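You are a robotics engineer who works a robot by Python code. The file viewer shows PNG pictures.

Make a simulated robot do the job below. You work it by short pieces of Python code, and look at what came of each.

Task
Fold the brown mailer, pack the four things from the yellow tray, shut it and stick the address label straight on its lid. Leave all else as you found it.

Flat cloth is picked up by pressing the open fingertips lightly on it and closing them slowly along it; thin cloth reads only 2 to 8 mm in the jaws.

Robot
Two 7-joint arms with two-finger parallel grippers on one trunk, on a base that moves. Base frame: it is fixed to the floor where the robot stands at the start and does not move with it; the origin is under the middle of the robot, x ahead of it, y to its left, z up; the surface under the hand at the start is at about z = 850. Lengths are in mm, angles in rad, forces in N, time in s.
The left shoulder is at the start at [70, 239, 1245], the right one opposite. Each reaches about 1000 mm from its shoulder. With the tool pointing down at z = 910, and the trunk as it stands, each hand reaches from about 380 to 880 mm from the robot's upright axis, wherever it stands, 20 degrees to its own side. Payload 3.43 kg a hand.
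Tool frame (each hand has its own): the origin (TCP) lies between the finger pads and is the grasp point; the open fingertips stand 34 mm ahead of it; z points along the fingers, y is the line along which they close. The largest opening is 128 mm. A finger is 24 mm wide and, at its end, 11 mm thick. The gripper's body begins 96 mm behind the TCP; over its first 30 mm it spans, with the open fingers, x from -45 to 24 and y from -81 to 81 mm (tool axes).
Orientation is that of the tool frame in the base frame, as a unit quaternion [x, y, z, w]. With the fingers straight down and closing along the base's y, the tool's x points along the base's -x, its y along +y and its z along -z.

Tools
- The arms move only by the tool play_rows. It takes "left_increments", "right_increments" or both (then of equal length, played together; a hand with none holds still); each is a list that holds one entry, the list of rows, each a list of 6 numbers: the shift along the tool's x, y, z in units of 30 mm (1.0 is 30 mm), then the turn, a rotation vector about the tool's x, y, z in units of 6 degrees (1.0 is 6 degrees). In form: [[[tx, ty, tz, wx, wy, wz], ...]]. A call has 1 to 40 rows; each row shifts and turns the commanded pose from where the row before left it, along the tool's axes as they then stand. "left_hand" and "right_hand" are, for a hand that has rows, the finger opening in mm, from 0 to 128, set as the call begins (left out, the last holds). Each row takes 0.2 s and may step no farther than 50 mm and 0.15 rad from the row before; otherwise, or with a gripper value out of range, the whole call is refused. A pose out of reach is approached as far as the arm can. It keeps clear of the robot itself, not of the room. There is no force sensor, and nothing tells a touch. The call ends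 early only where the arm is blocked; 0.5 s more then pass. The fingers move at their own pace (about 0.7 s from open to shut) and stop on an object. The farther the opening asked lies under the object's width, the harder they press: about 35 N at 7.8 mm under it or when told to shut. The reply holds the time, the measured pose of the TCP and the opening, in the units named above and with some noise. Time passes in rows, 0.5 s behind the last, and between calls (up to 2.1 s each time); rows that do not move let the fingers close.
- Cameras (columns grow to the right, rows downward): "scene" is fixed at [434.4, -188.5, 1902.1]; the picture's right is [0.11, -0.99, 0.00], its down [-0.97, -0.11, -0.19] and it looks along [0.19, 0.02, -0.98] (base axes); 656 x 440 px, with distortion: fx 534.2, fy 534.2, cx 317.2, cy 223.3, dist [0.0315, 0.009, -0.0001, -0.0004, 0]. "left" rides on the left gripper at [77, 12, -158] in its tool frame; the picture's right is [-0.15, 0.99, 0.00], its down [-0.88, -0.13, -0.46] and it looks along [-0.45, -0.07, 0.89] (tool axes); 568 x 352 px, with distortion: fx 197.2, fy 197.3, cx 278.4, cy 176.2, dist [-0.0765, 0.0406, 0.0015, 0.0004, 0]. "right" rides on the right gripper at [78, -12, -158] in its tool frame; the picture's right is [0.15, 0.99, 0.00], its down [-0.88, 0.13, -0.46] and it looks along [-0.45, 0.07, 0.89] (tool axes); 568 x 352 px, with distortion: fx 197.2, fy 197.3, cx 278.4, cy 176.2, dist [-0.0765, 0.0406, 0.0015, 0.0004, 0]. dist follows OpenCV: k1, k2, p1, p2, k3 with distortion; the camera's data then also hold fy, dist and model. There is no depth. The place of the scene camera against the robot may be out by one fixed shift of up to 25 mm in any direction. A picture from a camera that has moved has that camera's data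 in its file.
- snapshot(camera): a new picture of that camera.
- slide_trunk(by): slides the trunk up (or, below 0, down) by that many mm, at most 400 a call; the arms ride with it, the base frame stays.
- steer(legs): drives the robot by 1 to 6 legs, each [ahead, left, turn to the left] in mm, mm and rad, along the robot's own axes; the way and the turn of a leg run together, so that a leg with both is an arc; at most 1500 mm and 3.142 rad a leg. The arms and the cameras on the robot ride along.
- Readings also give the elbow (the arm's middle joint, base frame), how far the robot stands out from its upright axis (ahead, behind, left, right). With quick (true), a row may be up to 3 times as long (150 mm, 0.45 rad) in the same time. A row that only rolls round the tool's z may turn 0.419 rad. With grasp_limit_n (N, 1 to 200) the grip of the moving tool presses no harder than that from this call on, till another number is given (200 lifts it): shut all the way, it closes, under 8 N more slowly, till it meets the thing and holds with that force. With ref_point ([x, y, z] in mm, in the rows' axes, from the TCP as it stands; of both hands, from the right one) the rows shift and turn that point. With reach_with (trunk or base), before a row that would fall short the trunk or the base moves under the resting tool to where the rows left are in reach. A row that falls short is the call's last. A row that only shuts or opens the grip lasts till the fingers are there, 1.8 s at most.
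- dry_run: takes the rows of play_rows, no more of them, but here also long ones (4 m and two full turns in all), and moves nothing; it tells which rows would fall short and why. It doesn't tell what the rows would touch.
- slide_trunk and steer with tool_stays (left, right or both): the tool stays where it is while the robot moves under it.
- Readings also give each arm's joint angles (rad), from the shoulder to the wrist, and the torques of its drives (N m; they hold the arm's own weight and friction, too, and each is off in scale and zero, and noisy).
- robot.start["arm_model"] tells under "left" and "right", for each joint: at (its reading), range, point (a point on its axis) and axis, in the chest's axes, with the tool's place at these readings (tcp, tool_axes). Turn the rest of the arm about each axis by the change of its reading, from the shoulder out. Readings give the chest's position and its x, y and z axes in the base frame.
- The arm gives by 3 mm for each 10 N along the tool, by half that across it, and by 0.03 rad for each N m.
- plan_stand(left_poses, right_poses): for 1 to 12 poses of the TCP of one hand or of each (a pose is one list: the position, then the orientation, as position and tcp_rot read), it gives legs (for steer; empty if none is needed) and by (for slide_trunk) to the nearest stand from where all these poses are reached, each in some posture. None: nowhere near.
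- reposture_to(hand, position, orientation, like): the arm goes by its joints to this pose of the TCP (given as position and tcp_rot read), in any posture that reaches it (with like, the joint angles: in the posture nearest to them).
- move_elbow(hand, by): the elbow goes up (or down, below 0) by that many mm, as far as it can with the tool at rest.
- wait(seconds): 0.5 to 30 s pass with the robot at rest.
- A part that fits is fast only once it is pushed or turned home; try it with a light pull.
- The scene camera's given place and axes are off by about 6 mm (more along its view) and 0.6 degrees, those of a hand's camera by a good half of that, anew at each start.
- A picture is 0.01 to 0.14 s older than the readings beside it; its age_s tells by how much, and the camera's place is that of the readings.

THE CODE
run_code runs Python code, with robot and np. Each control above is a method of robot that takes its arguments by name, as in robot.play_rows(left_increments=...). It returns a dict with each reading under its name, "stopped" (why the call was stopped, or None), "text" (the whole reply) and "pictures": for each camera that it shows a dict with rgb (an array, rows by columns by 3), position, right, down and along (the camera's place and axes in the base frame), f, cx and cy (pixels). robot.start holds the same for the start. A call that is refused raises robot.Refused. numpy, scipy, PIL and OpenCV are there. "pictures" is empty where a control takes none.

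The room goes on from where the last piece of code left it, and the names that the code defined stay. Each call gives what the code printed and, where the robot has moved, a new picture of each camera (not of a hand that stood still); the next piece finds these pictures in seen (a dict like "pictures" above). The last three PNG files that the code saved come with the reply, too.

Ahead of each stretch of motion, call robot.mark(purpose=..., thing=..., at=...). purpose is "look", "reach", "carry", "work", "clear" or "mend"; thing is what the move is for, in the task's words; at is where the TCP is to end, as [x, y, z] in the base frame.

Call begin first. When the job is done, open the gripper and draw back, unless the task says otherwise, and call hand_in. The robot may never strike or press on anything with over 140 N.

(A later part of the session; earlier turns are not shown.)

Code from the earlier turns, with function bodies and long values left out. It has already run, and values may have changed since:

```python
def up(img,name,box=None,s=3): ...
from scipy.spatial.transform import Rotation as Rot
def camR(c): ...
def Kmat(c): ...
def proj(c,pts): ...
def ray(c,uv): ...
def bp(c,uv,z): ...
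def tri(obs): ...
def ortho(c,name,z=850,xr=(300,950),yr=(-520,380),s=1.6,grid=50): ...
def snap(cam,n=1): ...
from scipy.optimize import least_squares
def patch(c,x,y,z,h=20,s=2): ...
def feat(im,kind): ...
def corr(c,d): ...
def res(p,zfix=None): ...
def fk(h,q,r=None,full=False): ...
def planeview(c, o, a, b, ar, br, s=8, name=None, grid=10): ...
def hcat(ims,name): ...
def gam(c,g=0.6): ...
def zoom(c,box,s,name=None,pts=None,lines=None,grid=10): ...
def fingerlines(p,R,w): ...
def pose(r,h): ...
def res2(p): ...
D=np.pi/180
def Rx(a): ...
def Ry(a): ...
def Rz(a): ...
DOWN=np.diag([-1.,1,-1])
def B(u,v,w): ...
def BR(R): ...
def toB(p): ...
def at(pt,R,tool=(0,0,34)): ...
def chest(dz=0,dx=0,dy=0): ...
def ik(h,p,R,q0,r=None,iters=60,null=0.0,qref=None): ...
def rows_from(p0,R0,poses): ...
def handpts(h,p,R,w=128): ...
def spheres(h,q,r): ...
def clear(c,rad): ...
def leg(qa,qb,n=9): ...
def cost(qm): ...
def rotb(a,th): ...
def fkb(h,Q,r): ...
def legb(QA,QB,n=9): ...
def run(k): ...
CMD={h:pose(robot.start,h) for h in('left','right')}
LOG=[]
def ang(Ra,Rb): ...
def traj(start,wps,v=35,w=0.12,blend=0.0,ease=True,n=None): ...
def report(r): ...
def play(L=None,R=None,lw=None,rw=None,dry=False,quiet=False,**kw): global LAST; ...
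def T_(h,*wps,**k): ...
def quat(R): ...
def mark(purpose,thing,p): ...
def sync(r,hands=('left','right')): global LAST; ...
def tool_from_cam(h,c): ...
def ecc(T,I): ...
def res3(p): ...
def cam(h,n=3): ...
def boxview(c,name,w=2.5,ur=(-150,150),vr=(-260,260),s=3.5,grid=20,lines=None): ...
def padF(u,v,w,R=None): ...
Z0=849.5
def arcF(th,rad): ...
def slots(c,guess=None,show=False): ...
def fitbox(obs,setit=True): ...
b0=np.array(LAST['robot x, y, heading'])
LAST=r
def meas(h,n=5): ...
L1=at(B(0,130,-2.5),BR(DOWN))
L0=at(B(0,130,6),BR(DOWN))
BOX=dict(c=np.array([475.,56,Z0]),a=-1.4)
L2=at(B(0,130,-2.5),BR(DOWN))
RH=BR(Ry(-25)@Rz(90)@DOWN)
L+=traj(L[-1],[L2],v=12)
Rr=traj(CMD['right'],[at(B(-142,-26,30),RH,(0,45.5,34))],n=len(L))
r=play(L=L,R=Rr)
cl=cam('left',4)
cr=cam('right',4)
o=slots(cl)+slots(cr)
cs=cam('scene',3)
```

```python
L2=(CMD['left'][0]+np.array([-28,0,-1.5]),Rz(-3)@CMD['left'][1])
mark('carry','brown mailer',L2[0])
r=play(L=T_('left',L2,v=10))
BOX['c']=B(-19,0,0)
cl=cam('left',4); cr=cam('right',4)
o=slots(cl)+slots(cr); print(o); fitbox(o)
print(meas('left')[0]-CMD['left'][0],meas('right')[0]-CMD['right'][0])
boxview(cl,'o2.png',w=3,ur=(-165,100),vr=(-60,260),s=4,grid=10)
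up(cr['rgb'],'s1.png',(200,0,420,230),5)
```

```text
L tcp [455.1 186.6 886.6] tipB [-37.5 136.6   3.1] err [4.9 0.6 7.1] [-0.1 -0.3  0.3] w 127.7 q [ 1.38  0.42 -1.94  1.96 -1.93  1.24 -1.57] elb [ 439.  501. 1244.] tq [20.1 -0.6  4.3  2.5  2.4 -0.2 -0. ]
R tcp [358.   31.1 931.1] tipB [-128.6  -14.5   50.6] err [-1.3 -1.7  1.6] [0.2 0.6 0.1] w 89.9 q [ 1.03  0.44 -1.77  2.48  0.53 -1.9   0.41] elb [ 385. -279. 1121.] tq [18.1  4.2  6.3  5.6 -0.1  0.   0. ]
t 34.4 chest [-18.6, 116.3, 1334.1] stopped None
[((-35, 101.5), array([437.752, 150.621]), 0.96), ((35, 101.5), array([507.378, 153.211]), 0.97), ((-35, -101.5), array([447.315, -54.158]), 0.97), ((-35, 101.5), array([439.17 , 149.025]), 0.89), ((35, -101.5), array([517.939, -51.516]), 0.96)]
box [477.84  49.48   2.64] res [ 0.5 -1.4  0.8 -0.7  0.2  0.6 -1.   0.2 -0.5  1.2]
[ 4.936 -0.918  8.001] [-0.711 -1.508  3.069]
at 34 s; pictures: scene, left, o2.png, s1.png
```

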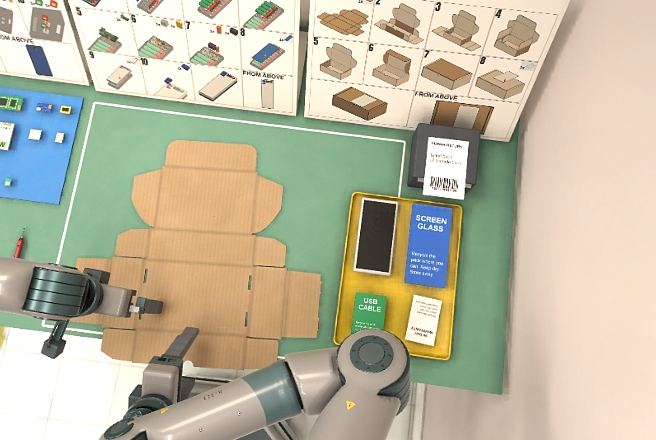

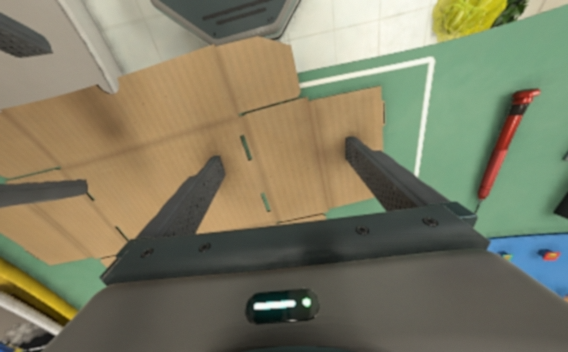

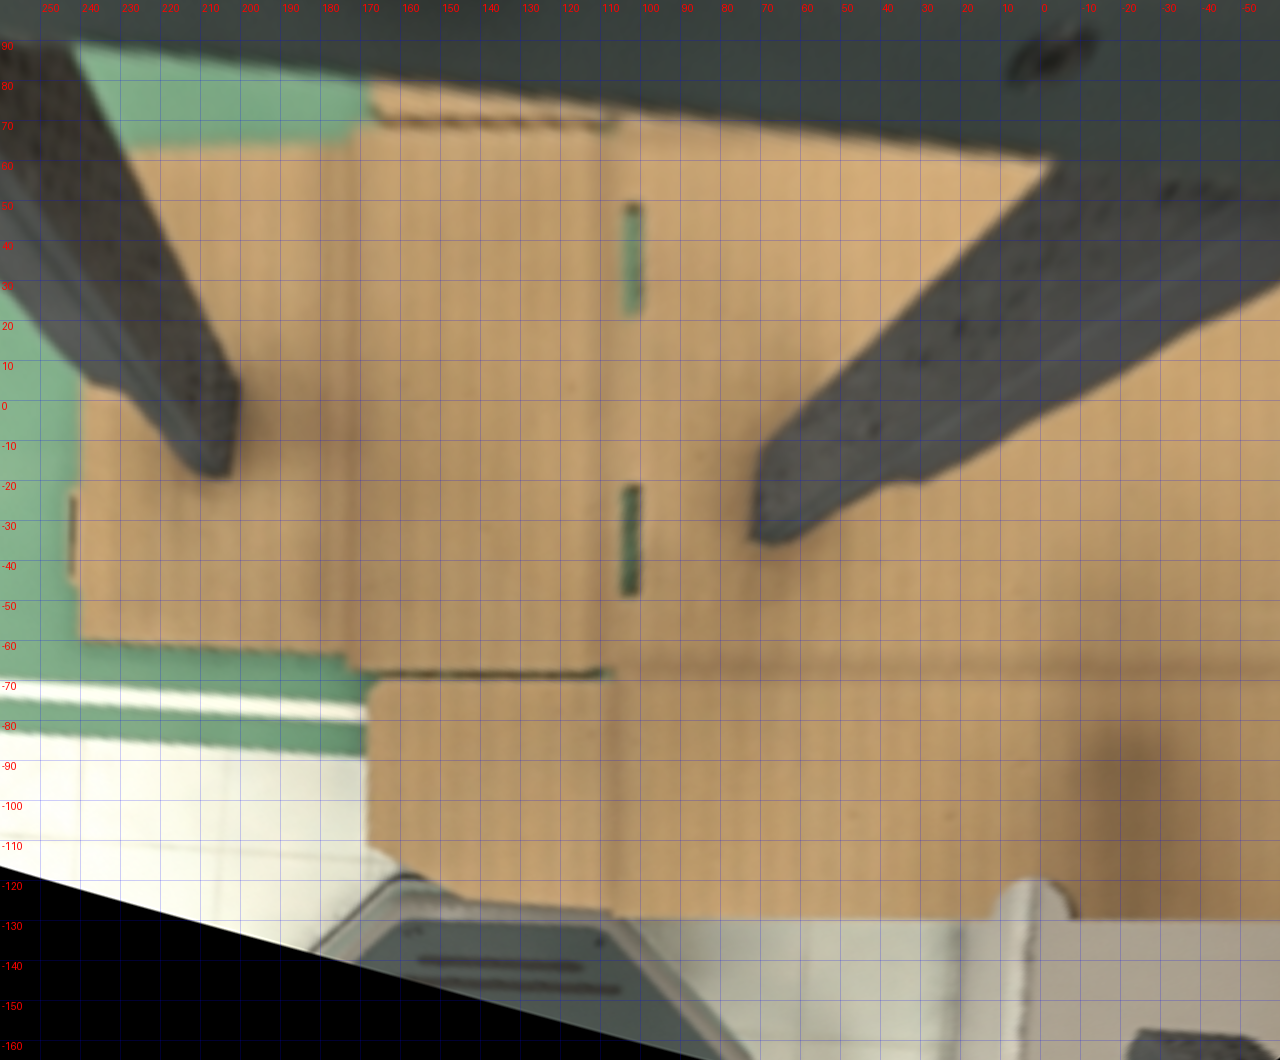

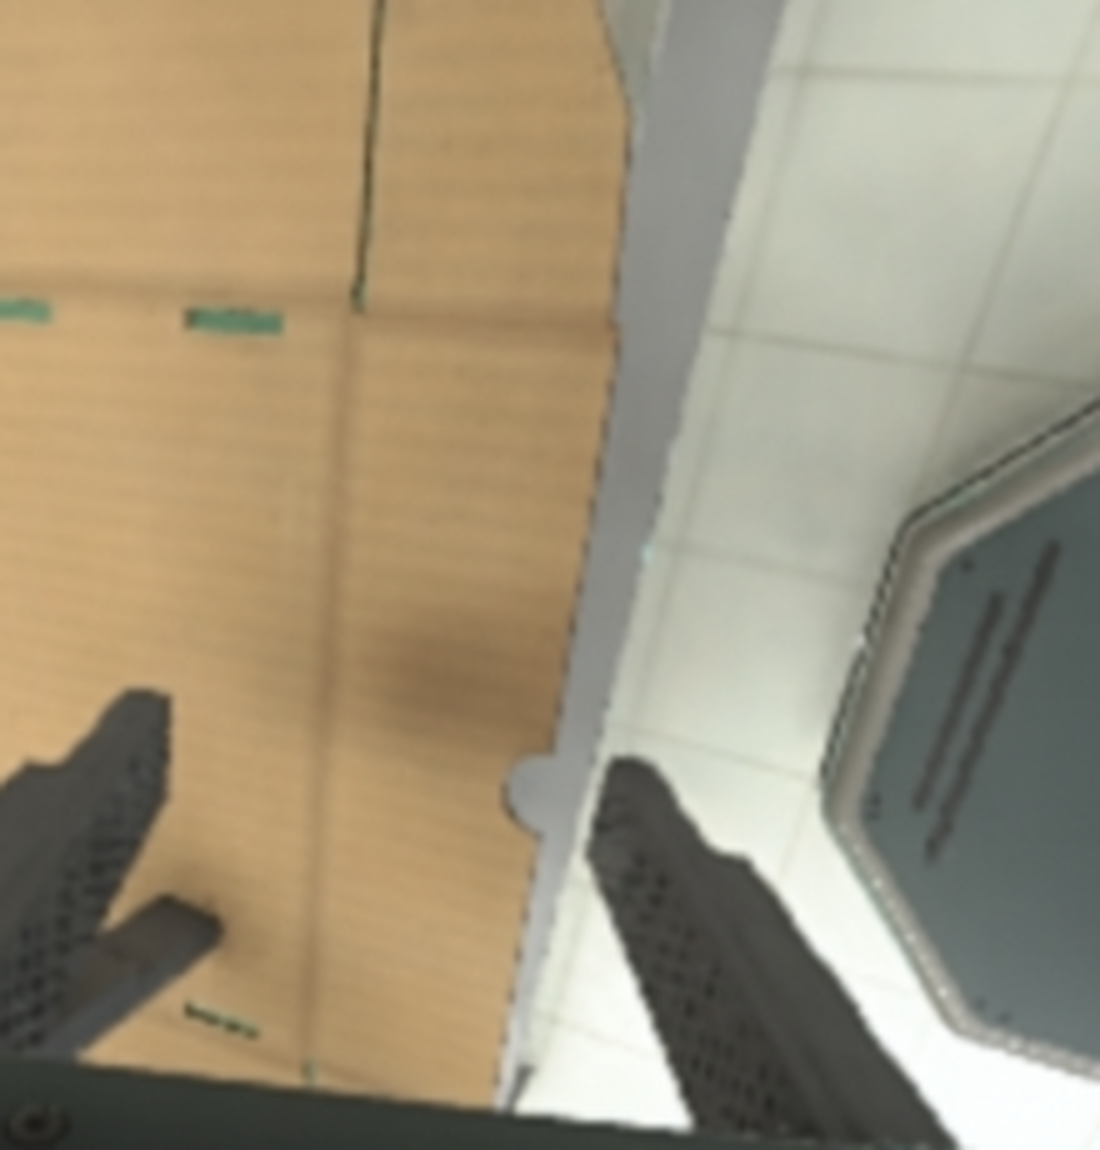

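```python
CMD['right']=(CMD['right'][0]+np.array([-0.8,-1.3,2.5]),Rot.from_rotvec(np.array([0.2,0.5,0.1])*D).as_matrix()@CMD['right'][1])
RH=BR(Ry(-25)@Rz(90)@DOWN)
hk=lambda u,w,v=-26: at(B(u,v,w),RH,(0,45.5,34))
R=T_('right',hk(-136,-16),hk(-118,-18)+(10,),v=16,blend=0.6)
R2=traj(R[-1],[hk(-114,0),hk(-107,14),hk(-97,26),hk(-83,35),hk(-68.5,40),hk(-54.5,38)],v=11,blend=0.6)
play(R=R+R2,dry=True)
mark('work','brown mailer front wall',R2[-1][0])
r=play(R=R+R2)
cl=cam('left',3); cr=cam('right',3)
up(cl['rgb'],'s2.png',(0,0,400,260),3.5)
```

```text
18 rows: every row is in reach
L tcp [453.9 186.2 886.9] tipB [-17.4 137.7   3.4] err [3.7 0.2 7.4] [-0.  -0.5  1.2] w 127.8 q [ 1.38  0.42 -1.94  1.96 -1.93  1.24 -1.56] elb [ 443.  501. 1243.] tq [21.1 -1.5  4.1  3.2  2.2 -0.3 -0.8]
R tcp [448.4  22.7 937.2] tipB [-16.4 -25.3  56.8] err [-3.   0.5 -0.3] [0.  0.3 0.3] w 90.4 q [ 1.16  0.54 -1.72  2.31  0.64 -1.63  0.17] elb [ 399. -316. 1176.] tq [22.1  5.   8.7  2.4 -1.7  0.2 -0.1]
t 38.6 chest [-20.1, 116.8, 1333.0] stopped None
at 39 s; pictures: scene, right, s2.png
```

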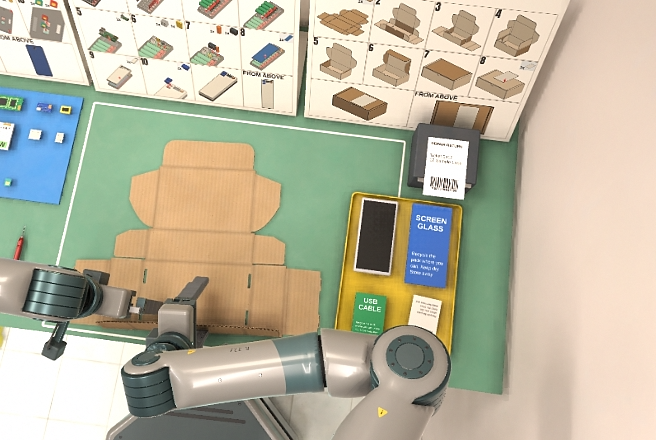

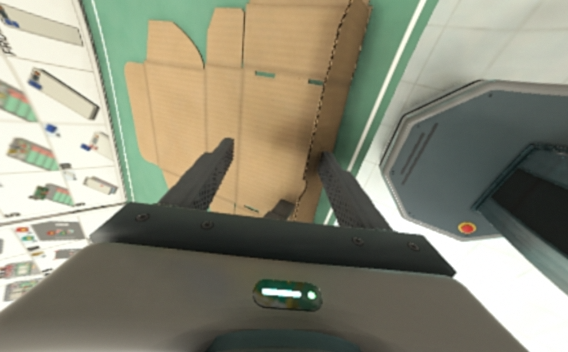

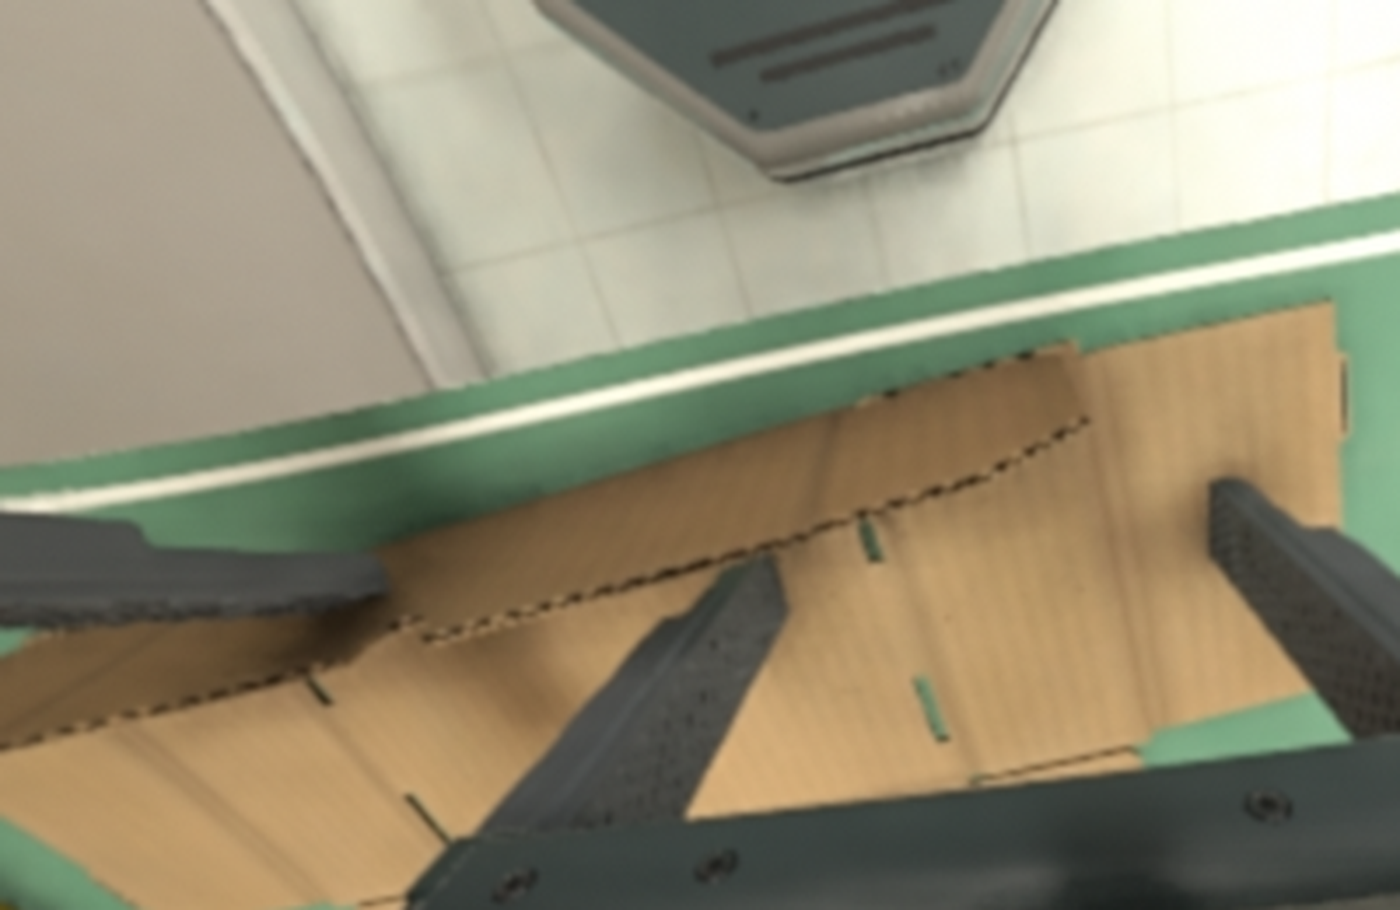

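```python
ANG=dict(F=0,Bk=0,eFL=0,eFR=0,eBL=0,eBR=0,oL=0,oR=0,sL=0,sR=0,iL=0,iR=0,lid=0,fL=0,fR=0,tuck=0)
def H4(pt,ax,a):
    R=Rot.from_rotvec(np.array(ax,float)*a*D).as_matrix(); T=np.eye(4); T[:3,:3]=R; T[:3,3]=np.array(pt)-R@np.array(pt); return T
def panels(A):
    w=1.5; T={'base':np.eye(4)}; G={'base':[(-66.5,-108.7),(66.5,-108.7),(66.5,108.7),(-66.5,108.7)]}
    T['F']=H4((-66.5,0,w),(0,1,0),A['F']); G['F']=[(-66.5,-104.7),(-130,-104.7),(-130,-10),(-120,0),(-130,10),(-130,104.7),(-66.5,104.7)]
    T['Bk']=H4((66.5,0,w),(0,-1,0),A['Bk']); G['Bk']=[(66.5,-104.7),(129.5,-104.7),(129.5,104.7),(66.5,104.7)]
    T['lid']=T['Bk']@H4((129.5,0,w),(0,-1,0),A['lid']); G['lid']=[(129.5,-97.5),(260,-97.5),(260,97.5),(129.5,97.5)]
    T['tuck']=T['lid']@H4((260,0,w),(0,-1,0),A['tuck']); G['tuck']=[(260,-93),(300,-93),(312,-87),(317.5,-74),(317.5,74),(312,87),(300,93),(260,93)]
    for n,s in(('L',1),('R',-1)):
        ear=[(70,104.7),(70,165),(73,168),(112,168),(125.5,143),(127.5,104.7)]
        T['eF'+n]=T['F']@H4((0,s*104.7,w),(s,0,0),A['eF'+n]); G['eF'+n]=[(-a,s*b) for a,b in ear]
        T['eB'+n]=T['Bk']@H4((0,s*104.7,w),(s,0,0),A['eB'+n]); G['eB'+n]=[(a,s*b) for a,b in ear]
        T['o'+n]=H4((0,s*108.7,w),(s,0,0),A['o'+n]); G['o'+n]=[(-68,s*108.7),(-68,s*172),(68,s*172),(68,s*108.7)]
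        T['s'+n]=T['o'+n]@H4((0,s*172,w),(s,0,0),A['s'+n]); G['s'+n]=[(-64,s*172),(-64,s*178.5),(64,s*178.5),(64,s*172)]
        T['i'+n]=T['s'+n]@H4((0,s*178.5,w),(s,0,0),A['i'+n]); G['i'+n]=[(a,s*b) for a,b in[(-64,178.5),(-61,239.5),(-48,239.5),(-47,242.5),(-23,242.5),(-22,239.5),(22,239.5),(23,242.5),(47,242.5),(48,239.5),(61,239.5),(64,178.5)]]
        T['f'+n]=T['lid']@H4((0,s*97.5,w),(s,0,0),A['f'+n]); G['f'+n]=[(a,s*b) for a,b in[(132,97.5),(137,116),(150,130),(168,142),(188,152),(235,152),(253,97.5)]]
    return T,G
def pp(T,u,v,w=1.5): q=T@np.array([u,v,w,1.]); return B(*q[:3])
def wire(A=None,only=None):
    T,G=panels(A or ANG); return [[pp(T[k],*p) for p in G[k]+G[k][:1]] for k in G if only is None or k in only]
def fitang(keys,obs,pose_free=False):
    """obs: (cam, uv, panel, (u,v)) or (cam, uv, panel, (u,v),(u2,v2)) for a point on an edge"""
    global BOX
    b0=dict(BOX)
    def f(x):
        A=dict(ANG); A.update(dict(zip(keys,x)))
        if pose_free: BOX['c']=np.r_[x[-3:-1],Z0]; BOX['a']=x[-1]
        T,_=panels(A); r=[]
        for o in obs:
            c,uv,k=o[:3]
            if len(o)==4: r+=list(proj(c,pp(T[k],*o[3]))[0]-uv)
            else:
                a,b=pp(T[k],*o[3]),pp(T[k],*o[4]); n=np.cross(a-c['position'],b-c['position']); r.append(ray(c,uv)[0]@n/np.linalg.norm(n)*c['f'])
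        return np.array(r)
    s=least_squares(f,[ANG[k] for k in keys]+([*BOX['c'][:2],BOX['a']] if pose_free else [])); f(s.x)
    ANG.update({k:float(v) for k,v in zip(keys,s.x)}); print({k:round(ANG[k],1) for k in keys},BOX if pose_free else '','res',s.fun.round(1))
o=slots(cl)+slots(cr); print(o); fitbox(o)
ANG['F']=108
zoom(cl,(0,60,400,240),4,'s1.png',lines=wire(),grid=20); zoom(cr,(120,0,400,230),5,'s2.png',lines=wire(),grid=20)
```

```text
[((35, 101.5), array([507.898, 153.973]), 0.97), ((35, -101.5), array([520.53 , -47.994]), 0.98), ((35, 101.5), array([508.518, 155.002]), 0.87)]
box [479.44  51.1    3.48] res [ 0.3  0.6  0.  -0.1 -0.3 -0.5]
at 39 s; pictures: s1.png, s2.png
```

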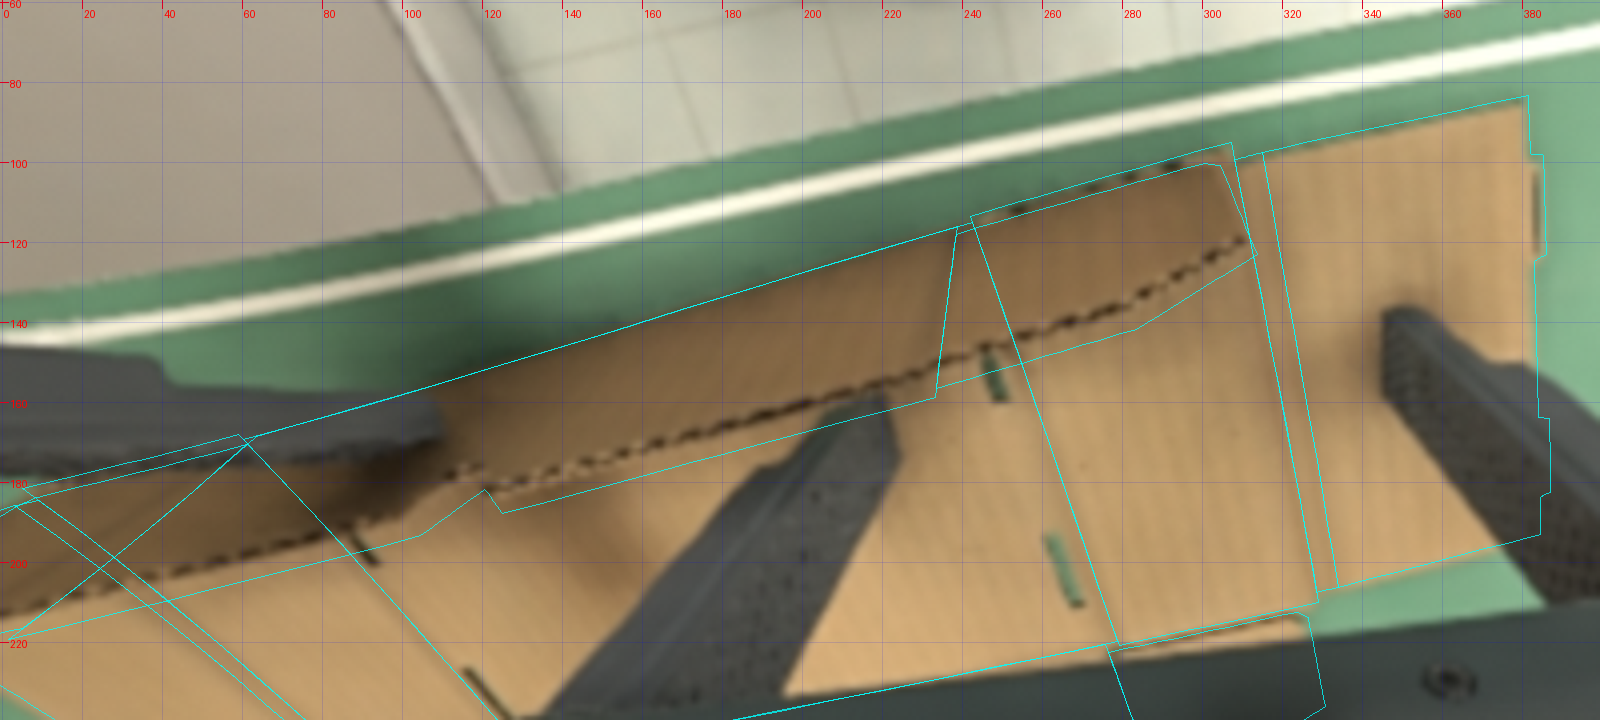

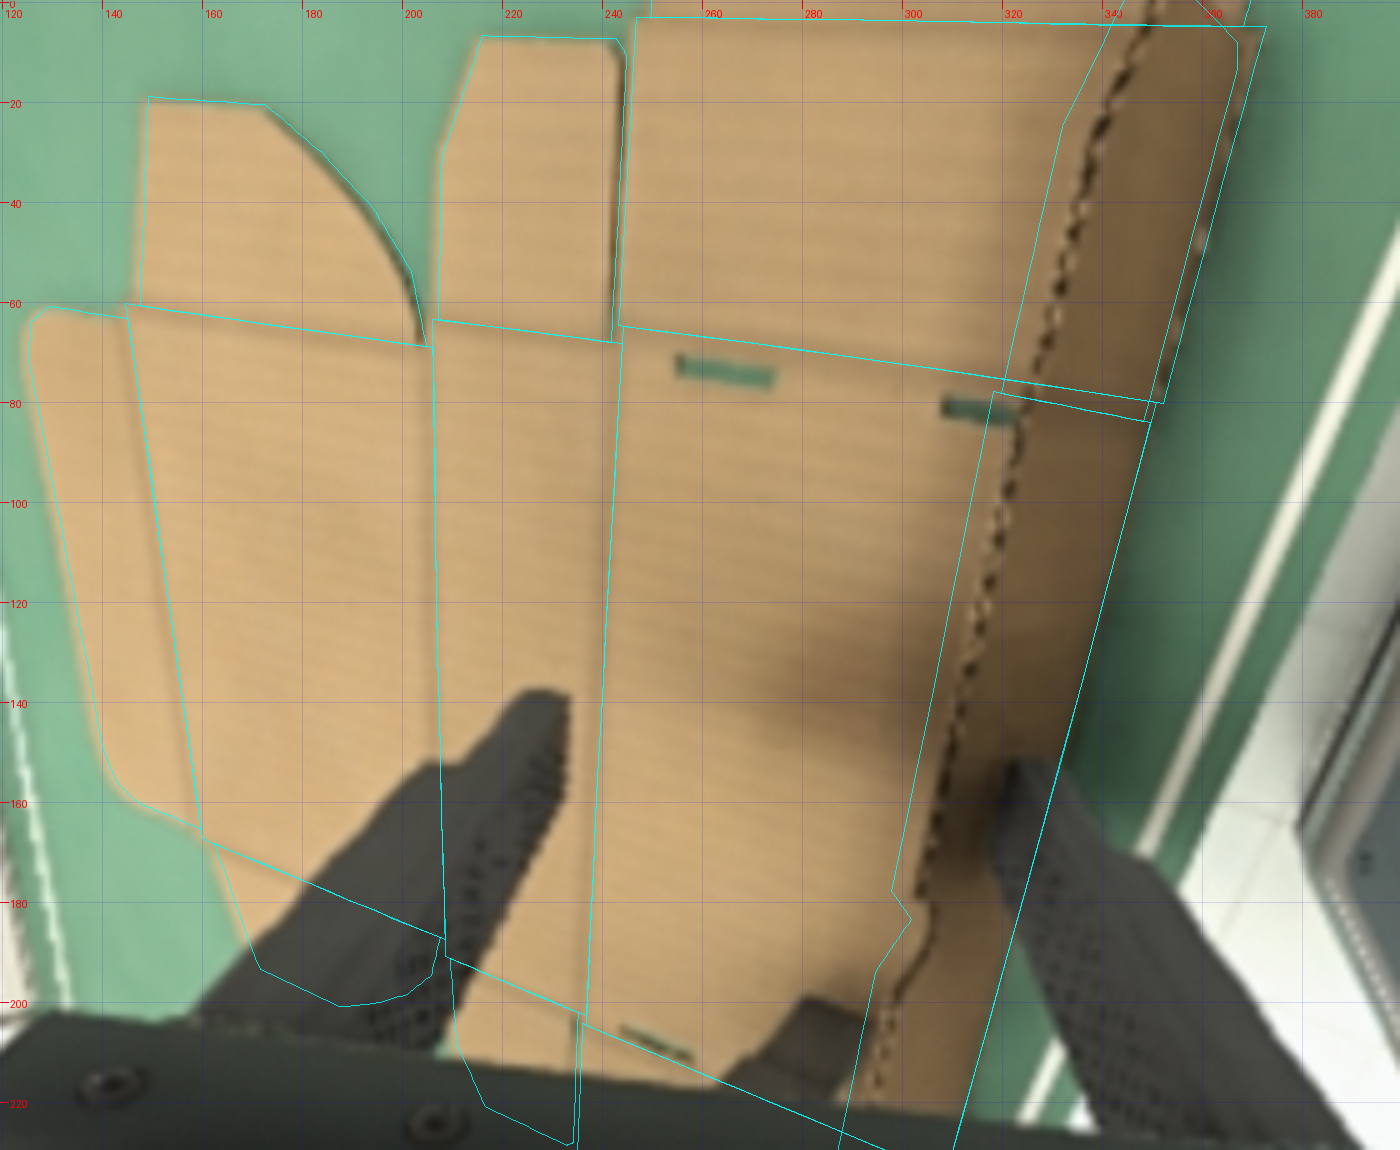

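```python
fitang(['F'],[(cl,(200,160.3),'F',(-130,-100),(-130,100)),(cl,(140,177),'F',(-130,-100),(-130,100)),(cr,(321,100),'F',(-130,-100),(-130,100)),(cr,(311,140),'F',(-130,-100),(-130,100))])
RH=BR(Ry(-25)@Rz(90)@DOWN)
R=T_('right',hk(-70,39),hk(-92,32),v=14,blend=0.5)
mark('clear','brown mailer front wall',R[-1][0])
r=play(R=R)
cl=cam('left',3); cr=cam('right',3)
ANG['F']=70
zoom(cl,(0,20,400,220),4,'s1.png',lines=wire(only=['F','eFL','base']),grid=20); zoom(cr,(200,0,420,230),5,'s2.png',lines=wire(only=['F','eFR','base']),grid=20)
```

```text
{'F': 102.3}  res [-0.   0.  -0.6  0.6]
L tcp [453.6 186.2 886.9] tipB [-17.3 136.4   3.4] err [3.4 0.2 7.4] [-0.  -0.5  0.8] w 127.8 q [ 1.38  0.42 -1.94  1.96 -1.93  1.24 -1.56] elb [ 443.  501. 1243.] tq [21.5 -0.2  3.5  2.8  1.9 -0.3 -0.8]
R tcp [414.9  22.2 931.6] tipB [-51.6 -25.   51.4] err [-1.1  1.   0.1] [-0.1 -0.3 -0.2] w 90.2 q [ 1.12  0.53 -1.76  2.39  0.57 -1.69  0.24] elb [ 391. -310. 1160.] tq [19.1  4.9  6.6  4.9 -0.5 -0.   0. ]
t 40.0 chest [-19.4, 117.3, 1334.3] stopped None
at 40 s; pictures: scene, right, s1.png, s2.png
```

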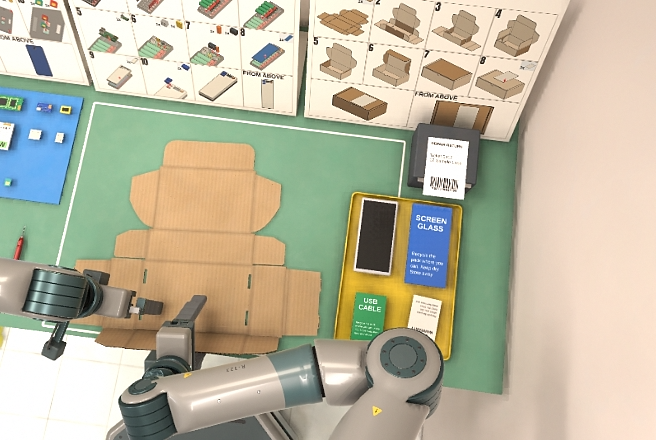

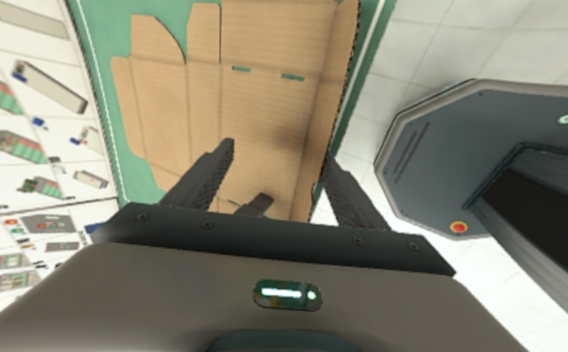

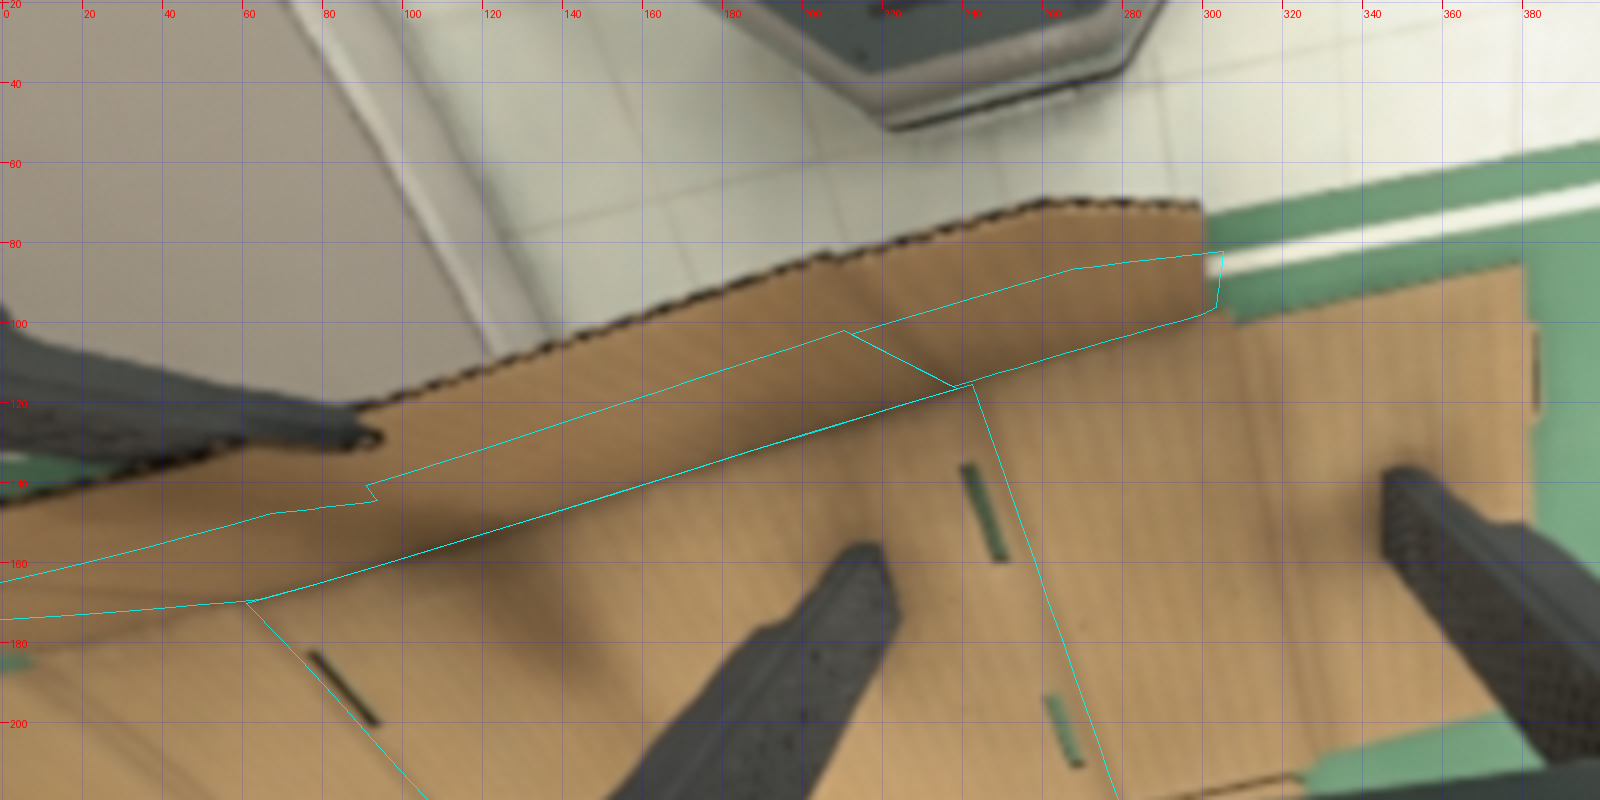

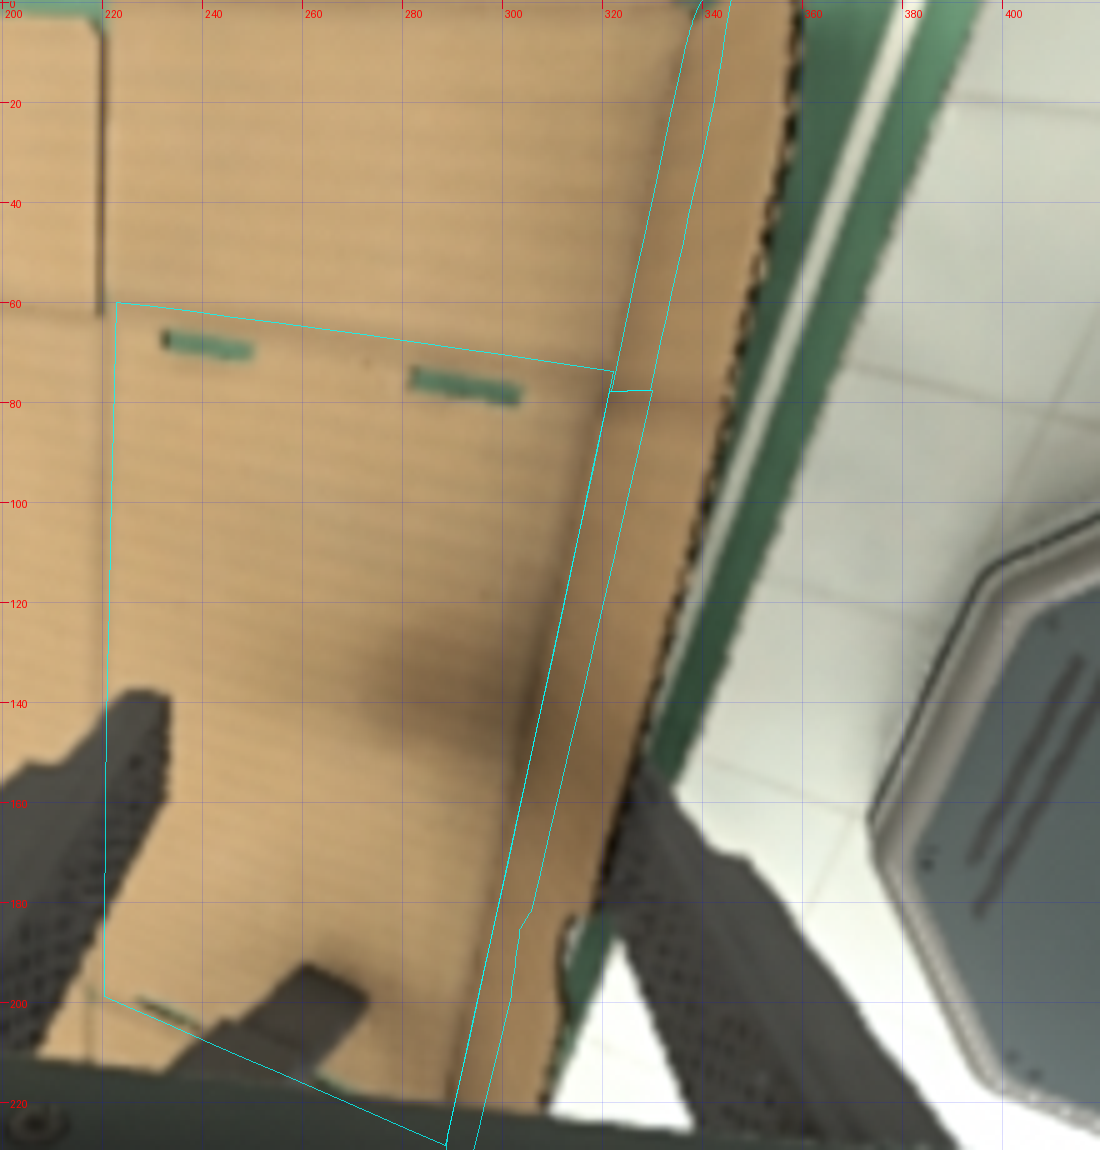

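```python
def edgefit(c,uvs,k,a,b): return [(c,uv,k,a,b) for uv in uvs]
fitang(['F'],edgefit(cl,[(180,91.7),(120,111.5)],'F',(-130,-100),(-130,100))+edgefit(cr,[(340.5,100),(330.5,140)],'F',(-130,-100),(-130,100)))
TQ=[]
for i in range(4):
    r=robot.wait(seconds=0.5); TQ.append(r['right_joint torques']); print(r['time_s'],r['right_joint torques'],r['right_position'],r['left_position'])
LAST=r
print(np.mean(TQ,0))
for ps,rr in LOG: print(rr['time_s'],np.round(rr['right_joint angles'],2),rr['right_joint torques'])
```

```text
{'F': 58.0}  res [ 0.1 -0.4  0.4 -0.1]
40.6 [19.77, 4.28, 7.2, 4.63, -0.36, 0.0, -0.02] [414.7, 21.9, 931.4] [453.6, 186.2, 886.9]
41.1 [19.88, 4.2, 7.49, 4.37, -0.38, 0.06, -0.03] [414.7, 21.9, 931.4] [453.6, 186.2, 886.9]
41.6 [19.72, 4.22, 6.87, 4.63, -0.43, -0.02, -0.02] [414.7, 21.9, 931.4] [453.6, 186.2, 886.9]
42.1 [19.9, 4.31, 7.42, 4.75, -0.44, 0.03, -0.03] [414.7, 21.9, 931.4] [453.6, 186.2, 886.9]
[19.817  4.252  7.245  4.595 -0.402  0.017 -0.025]
6.2 [ 1.44 -0.31  1.13  1.84  1.6   1.98  1.64] [26.96, 3.24, -8.45, 0.92, 0.22, 0.24, 0.02]
19.0 [ 1.01  0.55 -1.52  2.09  0.98 -1.59 -0.02] [18.92, 4.18, 6.46, 3.76, 0.01, 0.51, 0.02]
23.8 [ 1.15  0.52 -1.45  1.92  1.14 -1.59 -0.18] [23.87, 4.33, 9.25, 3.07, 0.04, 0.29, -0.09]
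26.3 [ 1.02  0.55 -1.52  2.05  1.02 -1.58 -0.05] [24.21, 6.64, 9.23, -1.38, -3.52, 0.36, -0.12]
27.7 [ 1.12  0.54 -1.48  2.04  1.11 -1.61 -0.08] [23.08, 3.35, 9.03, 3.23, 0.14, 0.13, -0.04]
33.1 [ 1.03  0.44 -1.77  2.48  0.53 -1.9   0.4 ] [18.32, 2.79, 6.89, 5.65, -0.07, -0.09, 0.06]
34.4 [ 1.03  0.44 -1.77  2.48  0.53 -1.9   0.41] [18.1, 4.18, 6.32, 5.62, -0.13, 0.03, 0.03]
38.6 [ 1.16  0.54 -1.72  2.31  0.64 -1.63  0.17] [22.06, 4.99, 8.7, 2.4, -1.69, 0.15, -0.07]
40.0 [ 1.12  0.53 -1.76  2.39  0.57 -1.69  0.24] [19.08, 4.92, 6.56, 4.86, -0.52, -0.01, 0.04]
at 42 s; pictures: scene
```

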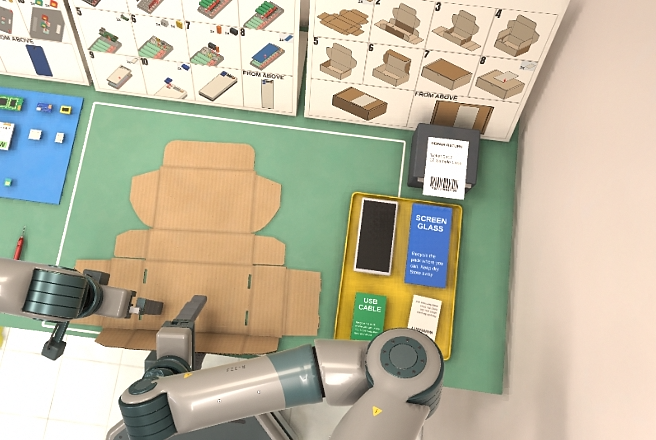

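```python
R=T_('right',hk(-104,24),hk(-116,10),v=14,blend=0.5)
mark('look','brown mailer front wall',R[-1][0])
r=play(R=R)
cl=cam('left',3); cr=cam('right',3)
ANG['F']=45
zoom(cl,(0,0,400,200),4,'s1.png',lines=wire(only=['F','eFL','base']),grid=20); zoom(cr,(200,0,420,230),5,'s2.png',lines=wire(only=['F','eFR','base']),grid=20)
```

```text
L tcp [453.5 186.1 886.9] tipB [-17.5 136.3   3.4] err [3.3 0.1 7.4] [-0.  -0.3  0.7] w 127.8 q [ 1.38  0.42 -1.94  1.96 -1.93  1.24 -1.56] elb [ 443.  501. 1243.] tq [20.7 -0.2  4.2  2.6  1.9 -0.3 -0.7]
R tcp [389.3  19.8 908.5] tipB [-77.3 -25.9  28.3] err [-2.7  0.1 -1. ] [-0.1 -0.3 -0.2] w 90.1 q [ 1.06  0.52 -1.81  2.4   0.48 -1.71  0.27] elb [ 379. -309. 1136.] tq [18.6  5.   7.   5.2 -0.2  0.2 -0. ]
t 43.4 chest [-19.6, 117.3, 1334.3] stopped None
at 43 s; pictures: scene, right, s1.png, s2.png
```

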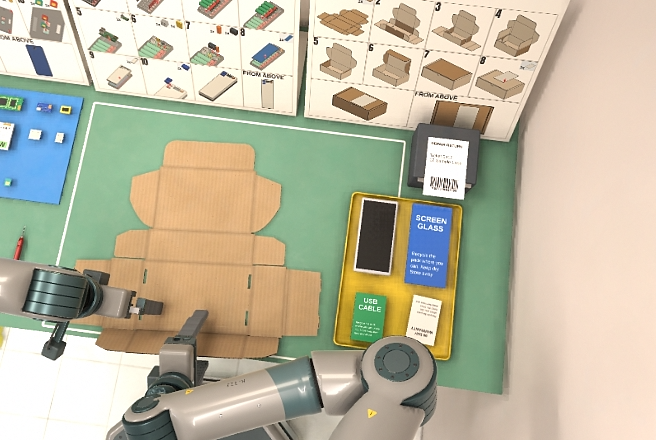

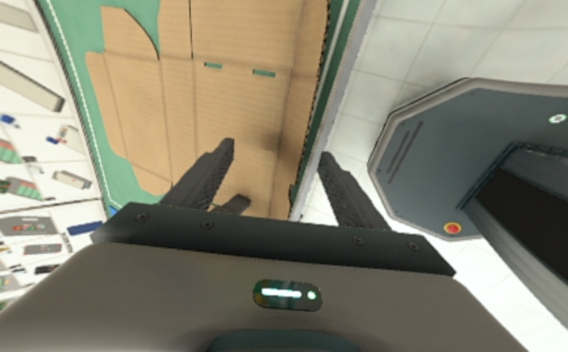

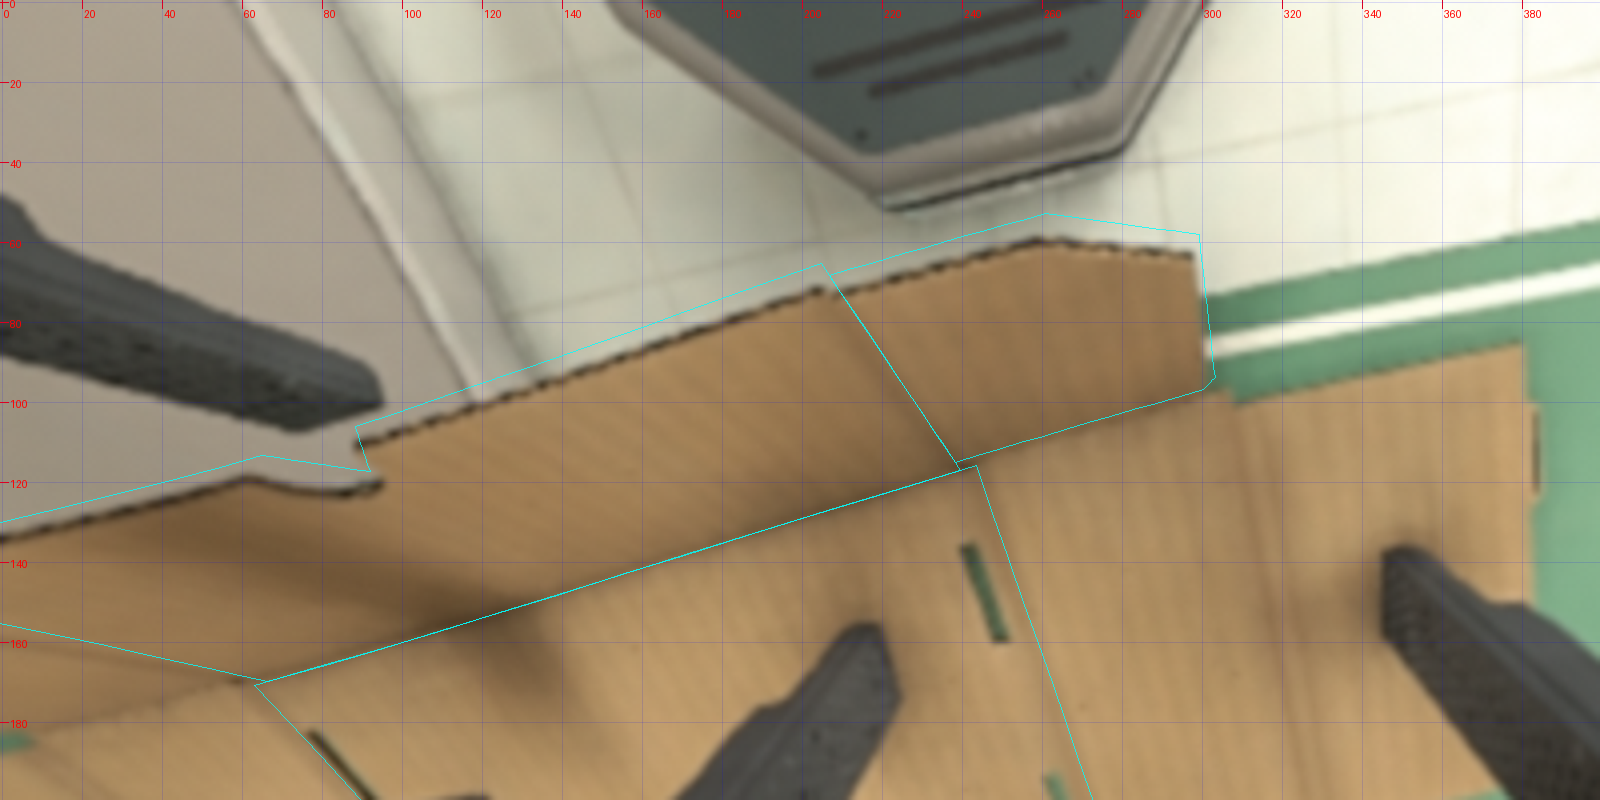

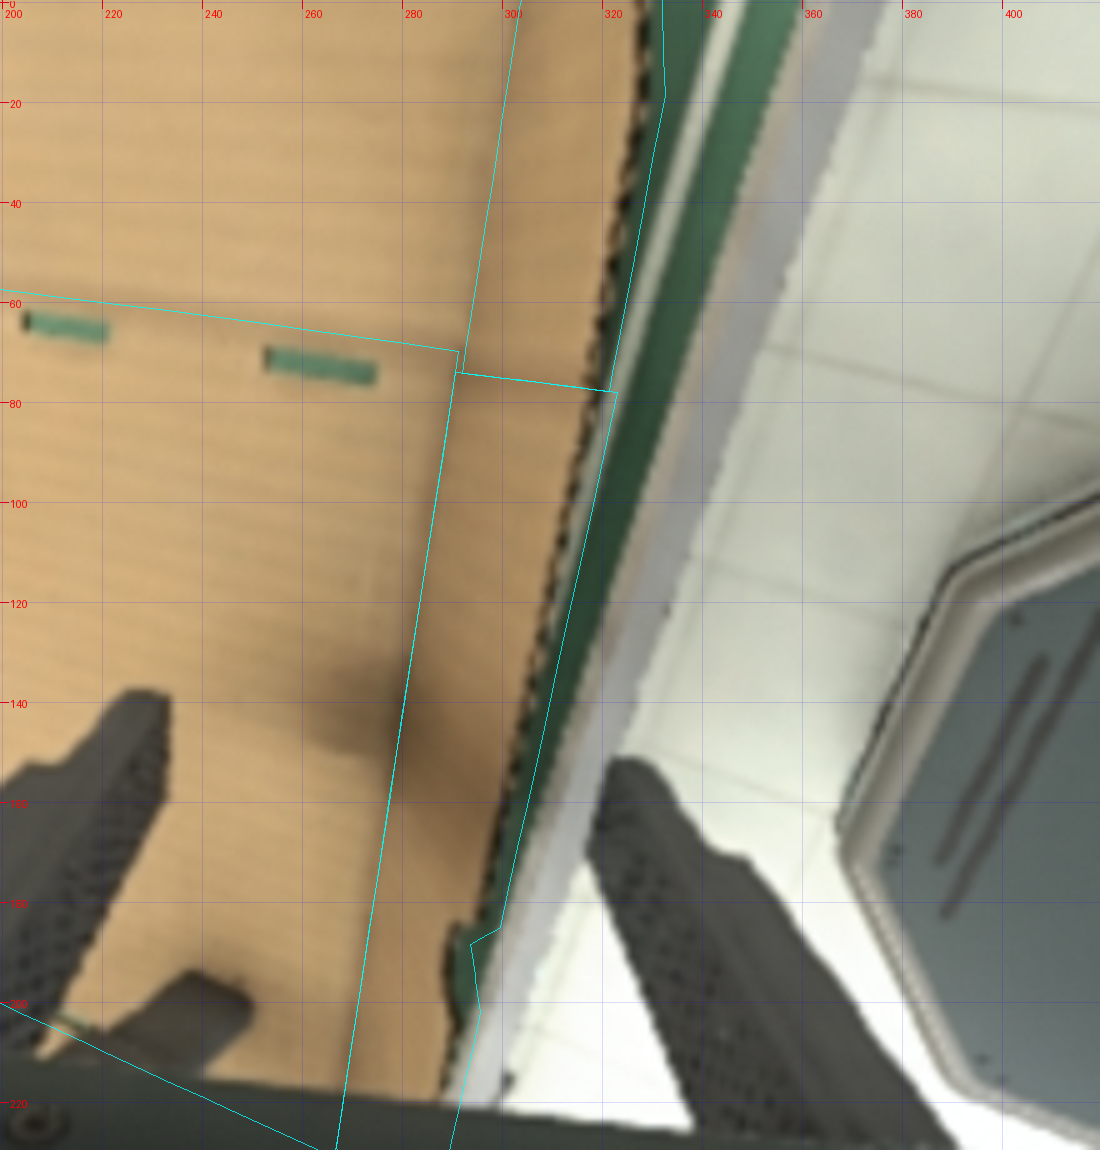

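```python
o=slots(cl)+slots(cr); fitbox(o)
RL=BR(Ry(-10)@DOWN)
hold=lambda u,v,w: at(B(u,v,w),RL,(12,0,34))
p0=CMD['left']; up1=(p0[0]+np.array([3,0,16]),p0[1])
L=T_('left',up1,hold(16,136,12),hold(16,136,-4.5)+(7,),v=16,blend=0.4)
mark('reach','brown mailer base',L[-1][0])
play(L=L,quiet=True)
def pushF(th,al,rho=46,v=-26):
    u=-66.5-rho*np.cos(th*D)-1.5*np.sin(th*D); w=1.5+rho*np.sin(th*D)-1.5*np.cos(th*D)
    return at(B(u,v,w),BR(Ry(-al)@Rz(90)@DOWN),(0,45.5,34))
R=T_('right',hk(-97,26),*[pushF(t,a,rh) for t,a,rh in[(68,23,41),(85,19,42),(100,15,44),(115,11,45),(130,8,46),(140,6,46),(148,5,46)]],v=12,blend=0.4)
mark('work','brown mailer front wall',R[-1][0])
r=play(R=R)
cl=cam('left',3); cr=cam('right',3)
ANG['F']=145
zoom(cl,(0,40,400,240),4,'s1.png',lines=wire(only=['F','eFL','base']),grid=20); zoom(cr,(200,0,420,230),5,'s2.png',lines=wire(only=['F','eFR','base']),grid=20)
```

```text
box [478.08  50.26   3.04] res [ 2.  -0.9 -0.5  0.7  0.5  0.5 -1.  -0.  -1.  -0.3]
L tcp [495.8 186.1 888.9] tipB [ 30.9 134.7   5.9] err [ 3.  -1.1  8.3] [-0.1 -0.1  0.6] w 127.5 q [ 1.37  0.41 -1.93  1.95 -2.11  1.27 -1.38] elb [ 442.  502. 1241.] tq [24.6  0.3  4.5  2.3  1.  -0.4 -0.9]
R tcp [490.2  26.9 919.6] tipB [ 13.4 -24.   36.2] err [-3.3  1.9  5.1] [-0.1  0.7  0.3] w 90.9 q [ 1.21  0.52 -1.63  1.97  1.11 -1.47 -0.14] elb [ 408. -306. 1198.] tq [21.7  3.   8.5  0.9 -1.6  1.1  0.1]
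t 48.2 chest [-20.6, 115.8, 1334.7] stopped None
at 49 s; pictures: scene, right, left, s1.png, s2.png
```

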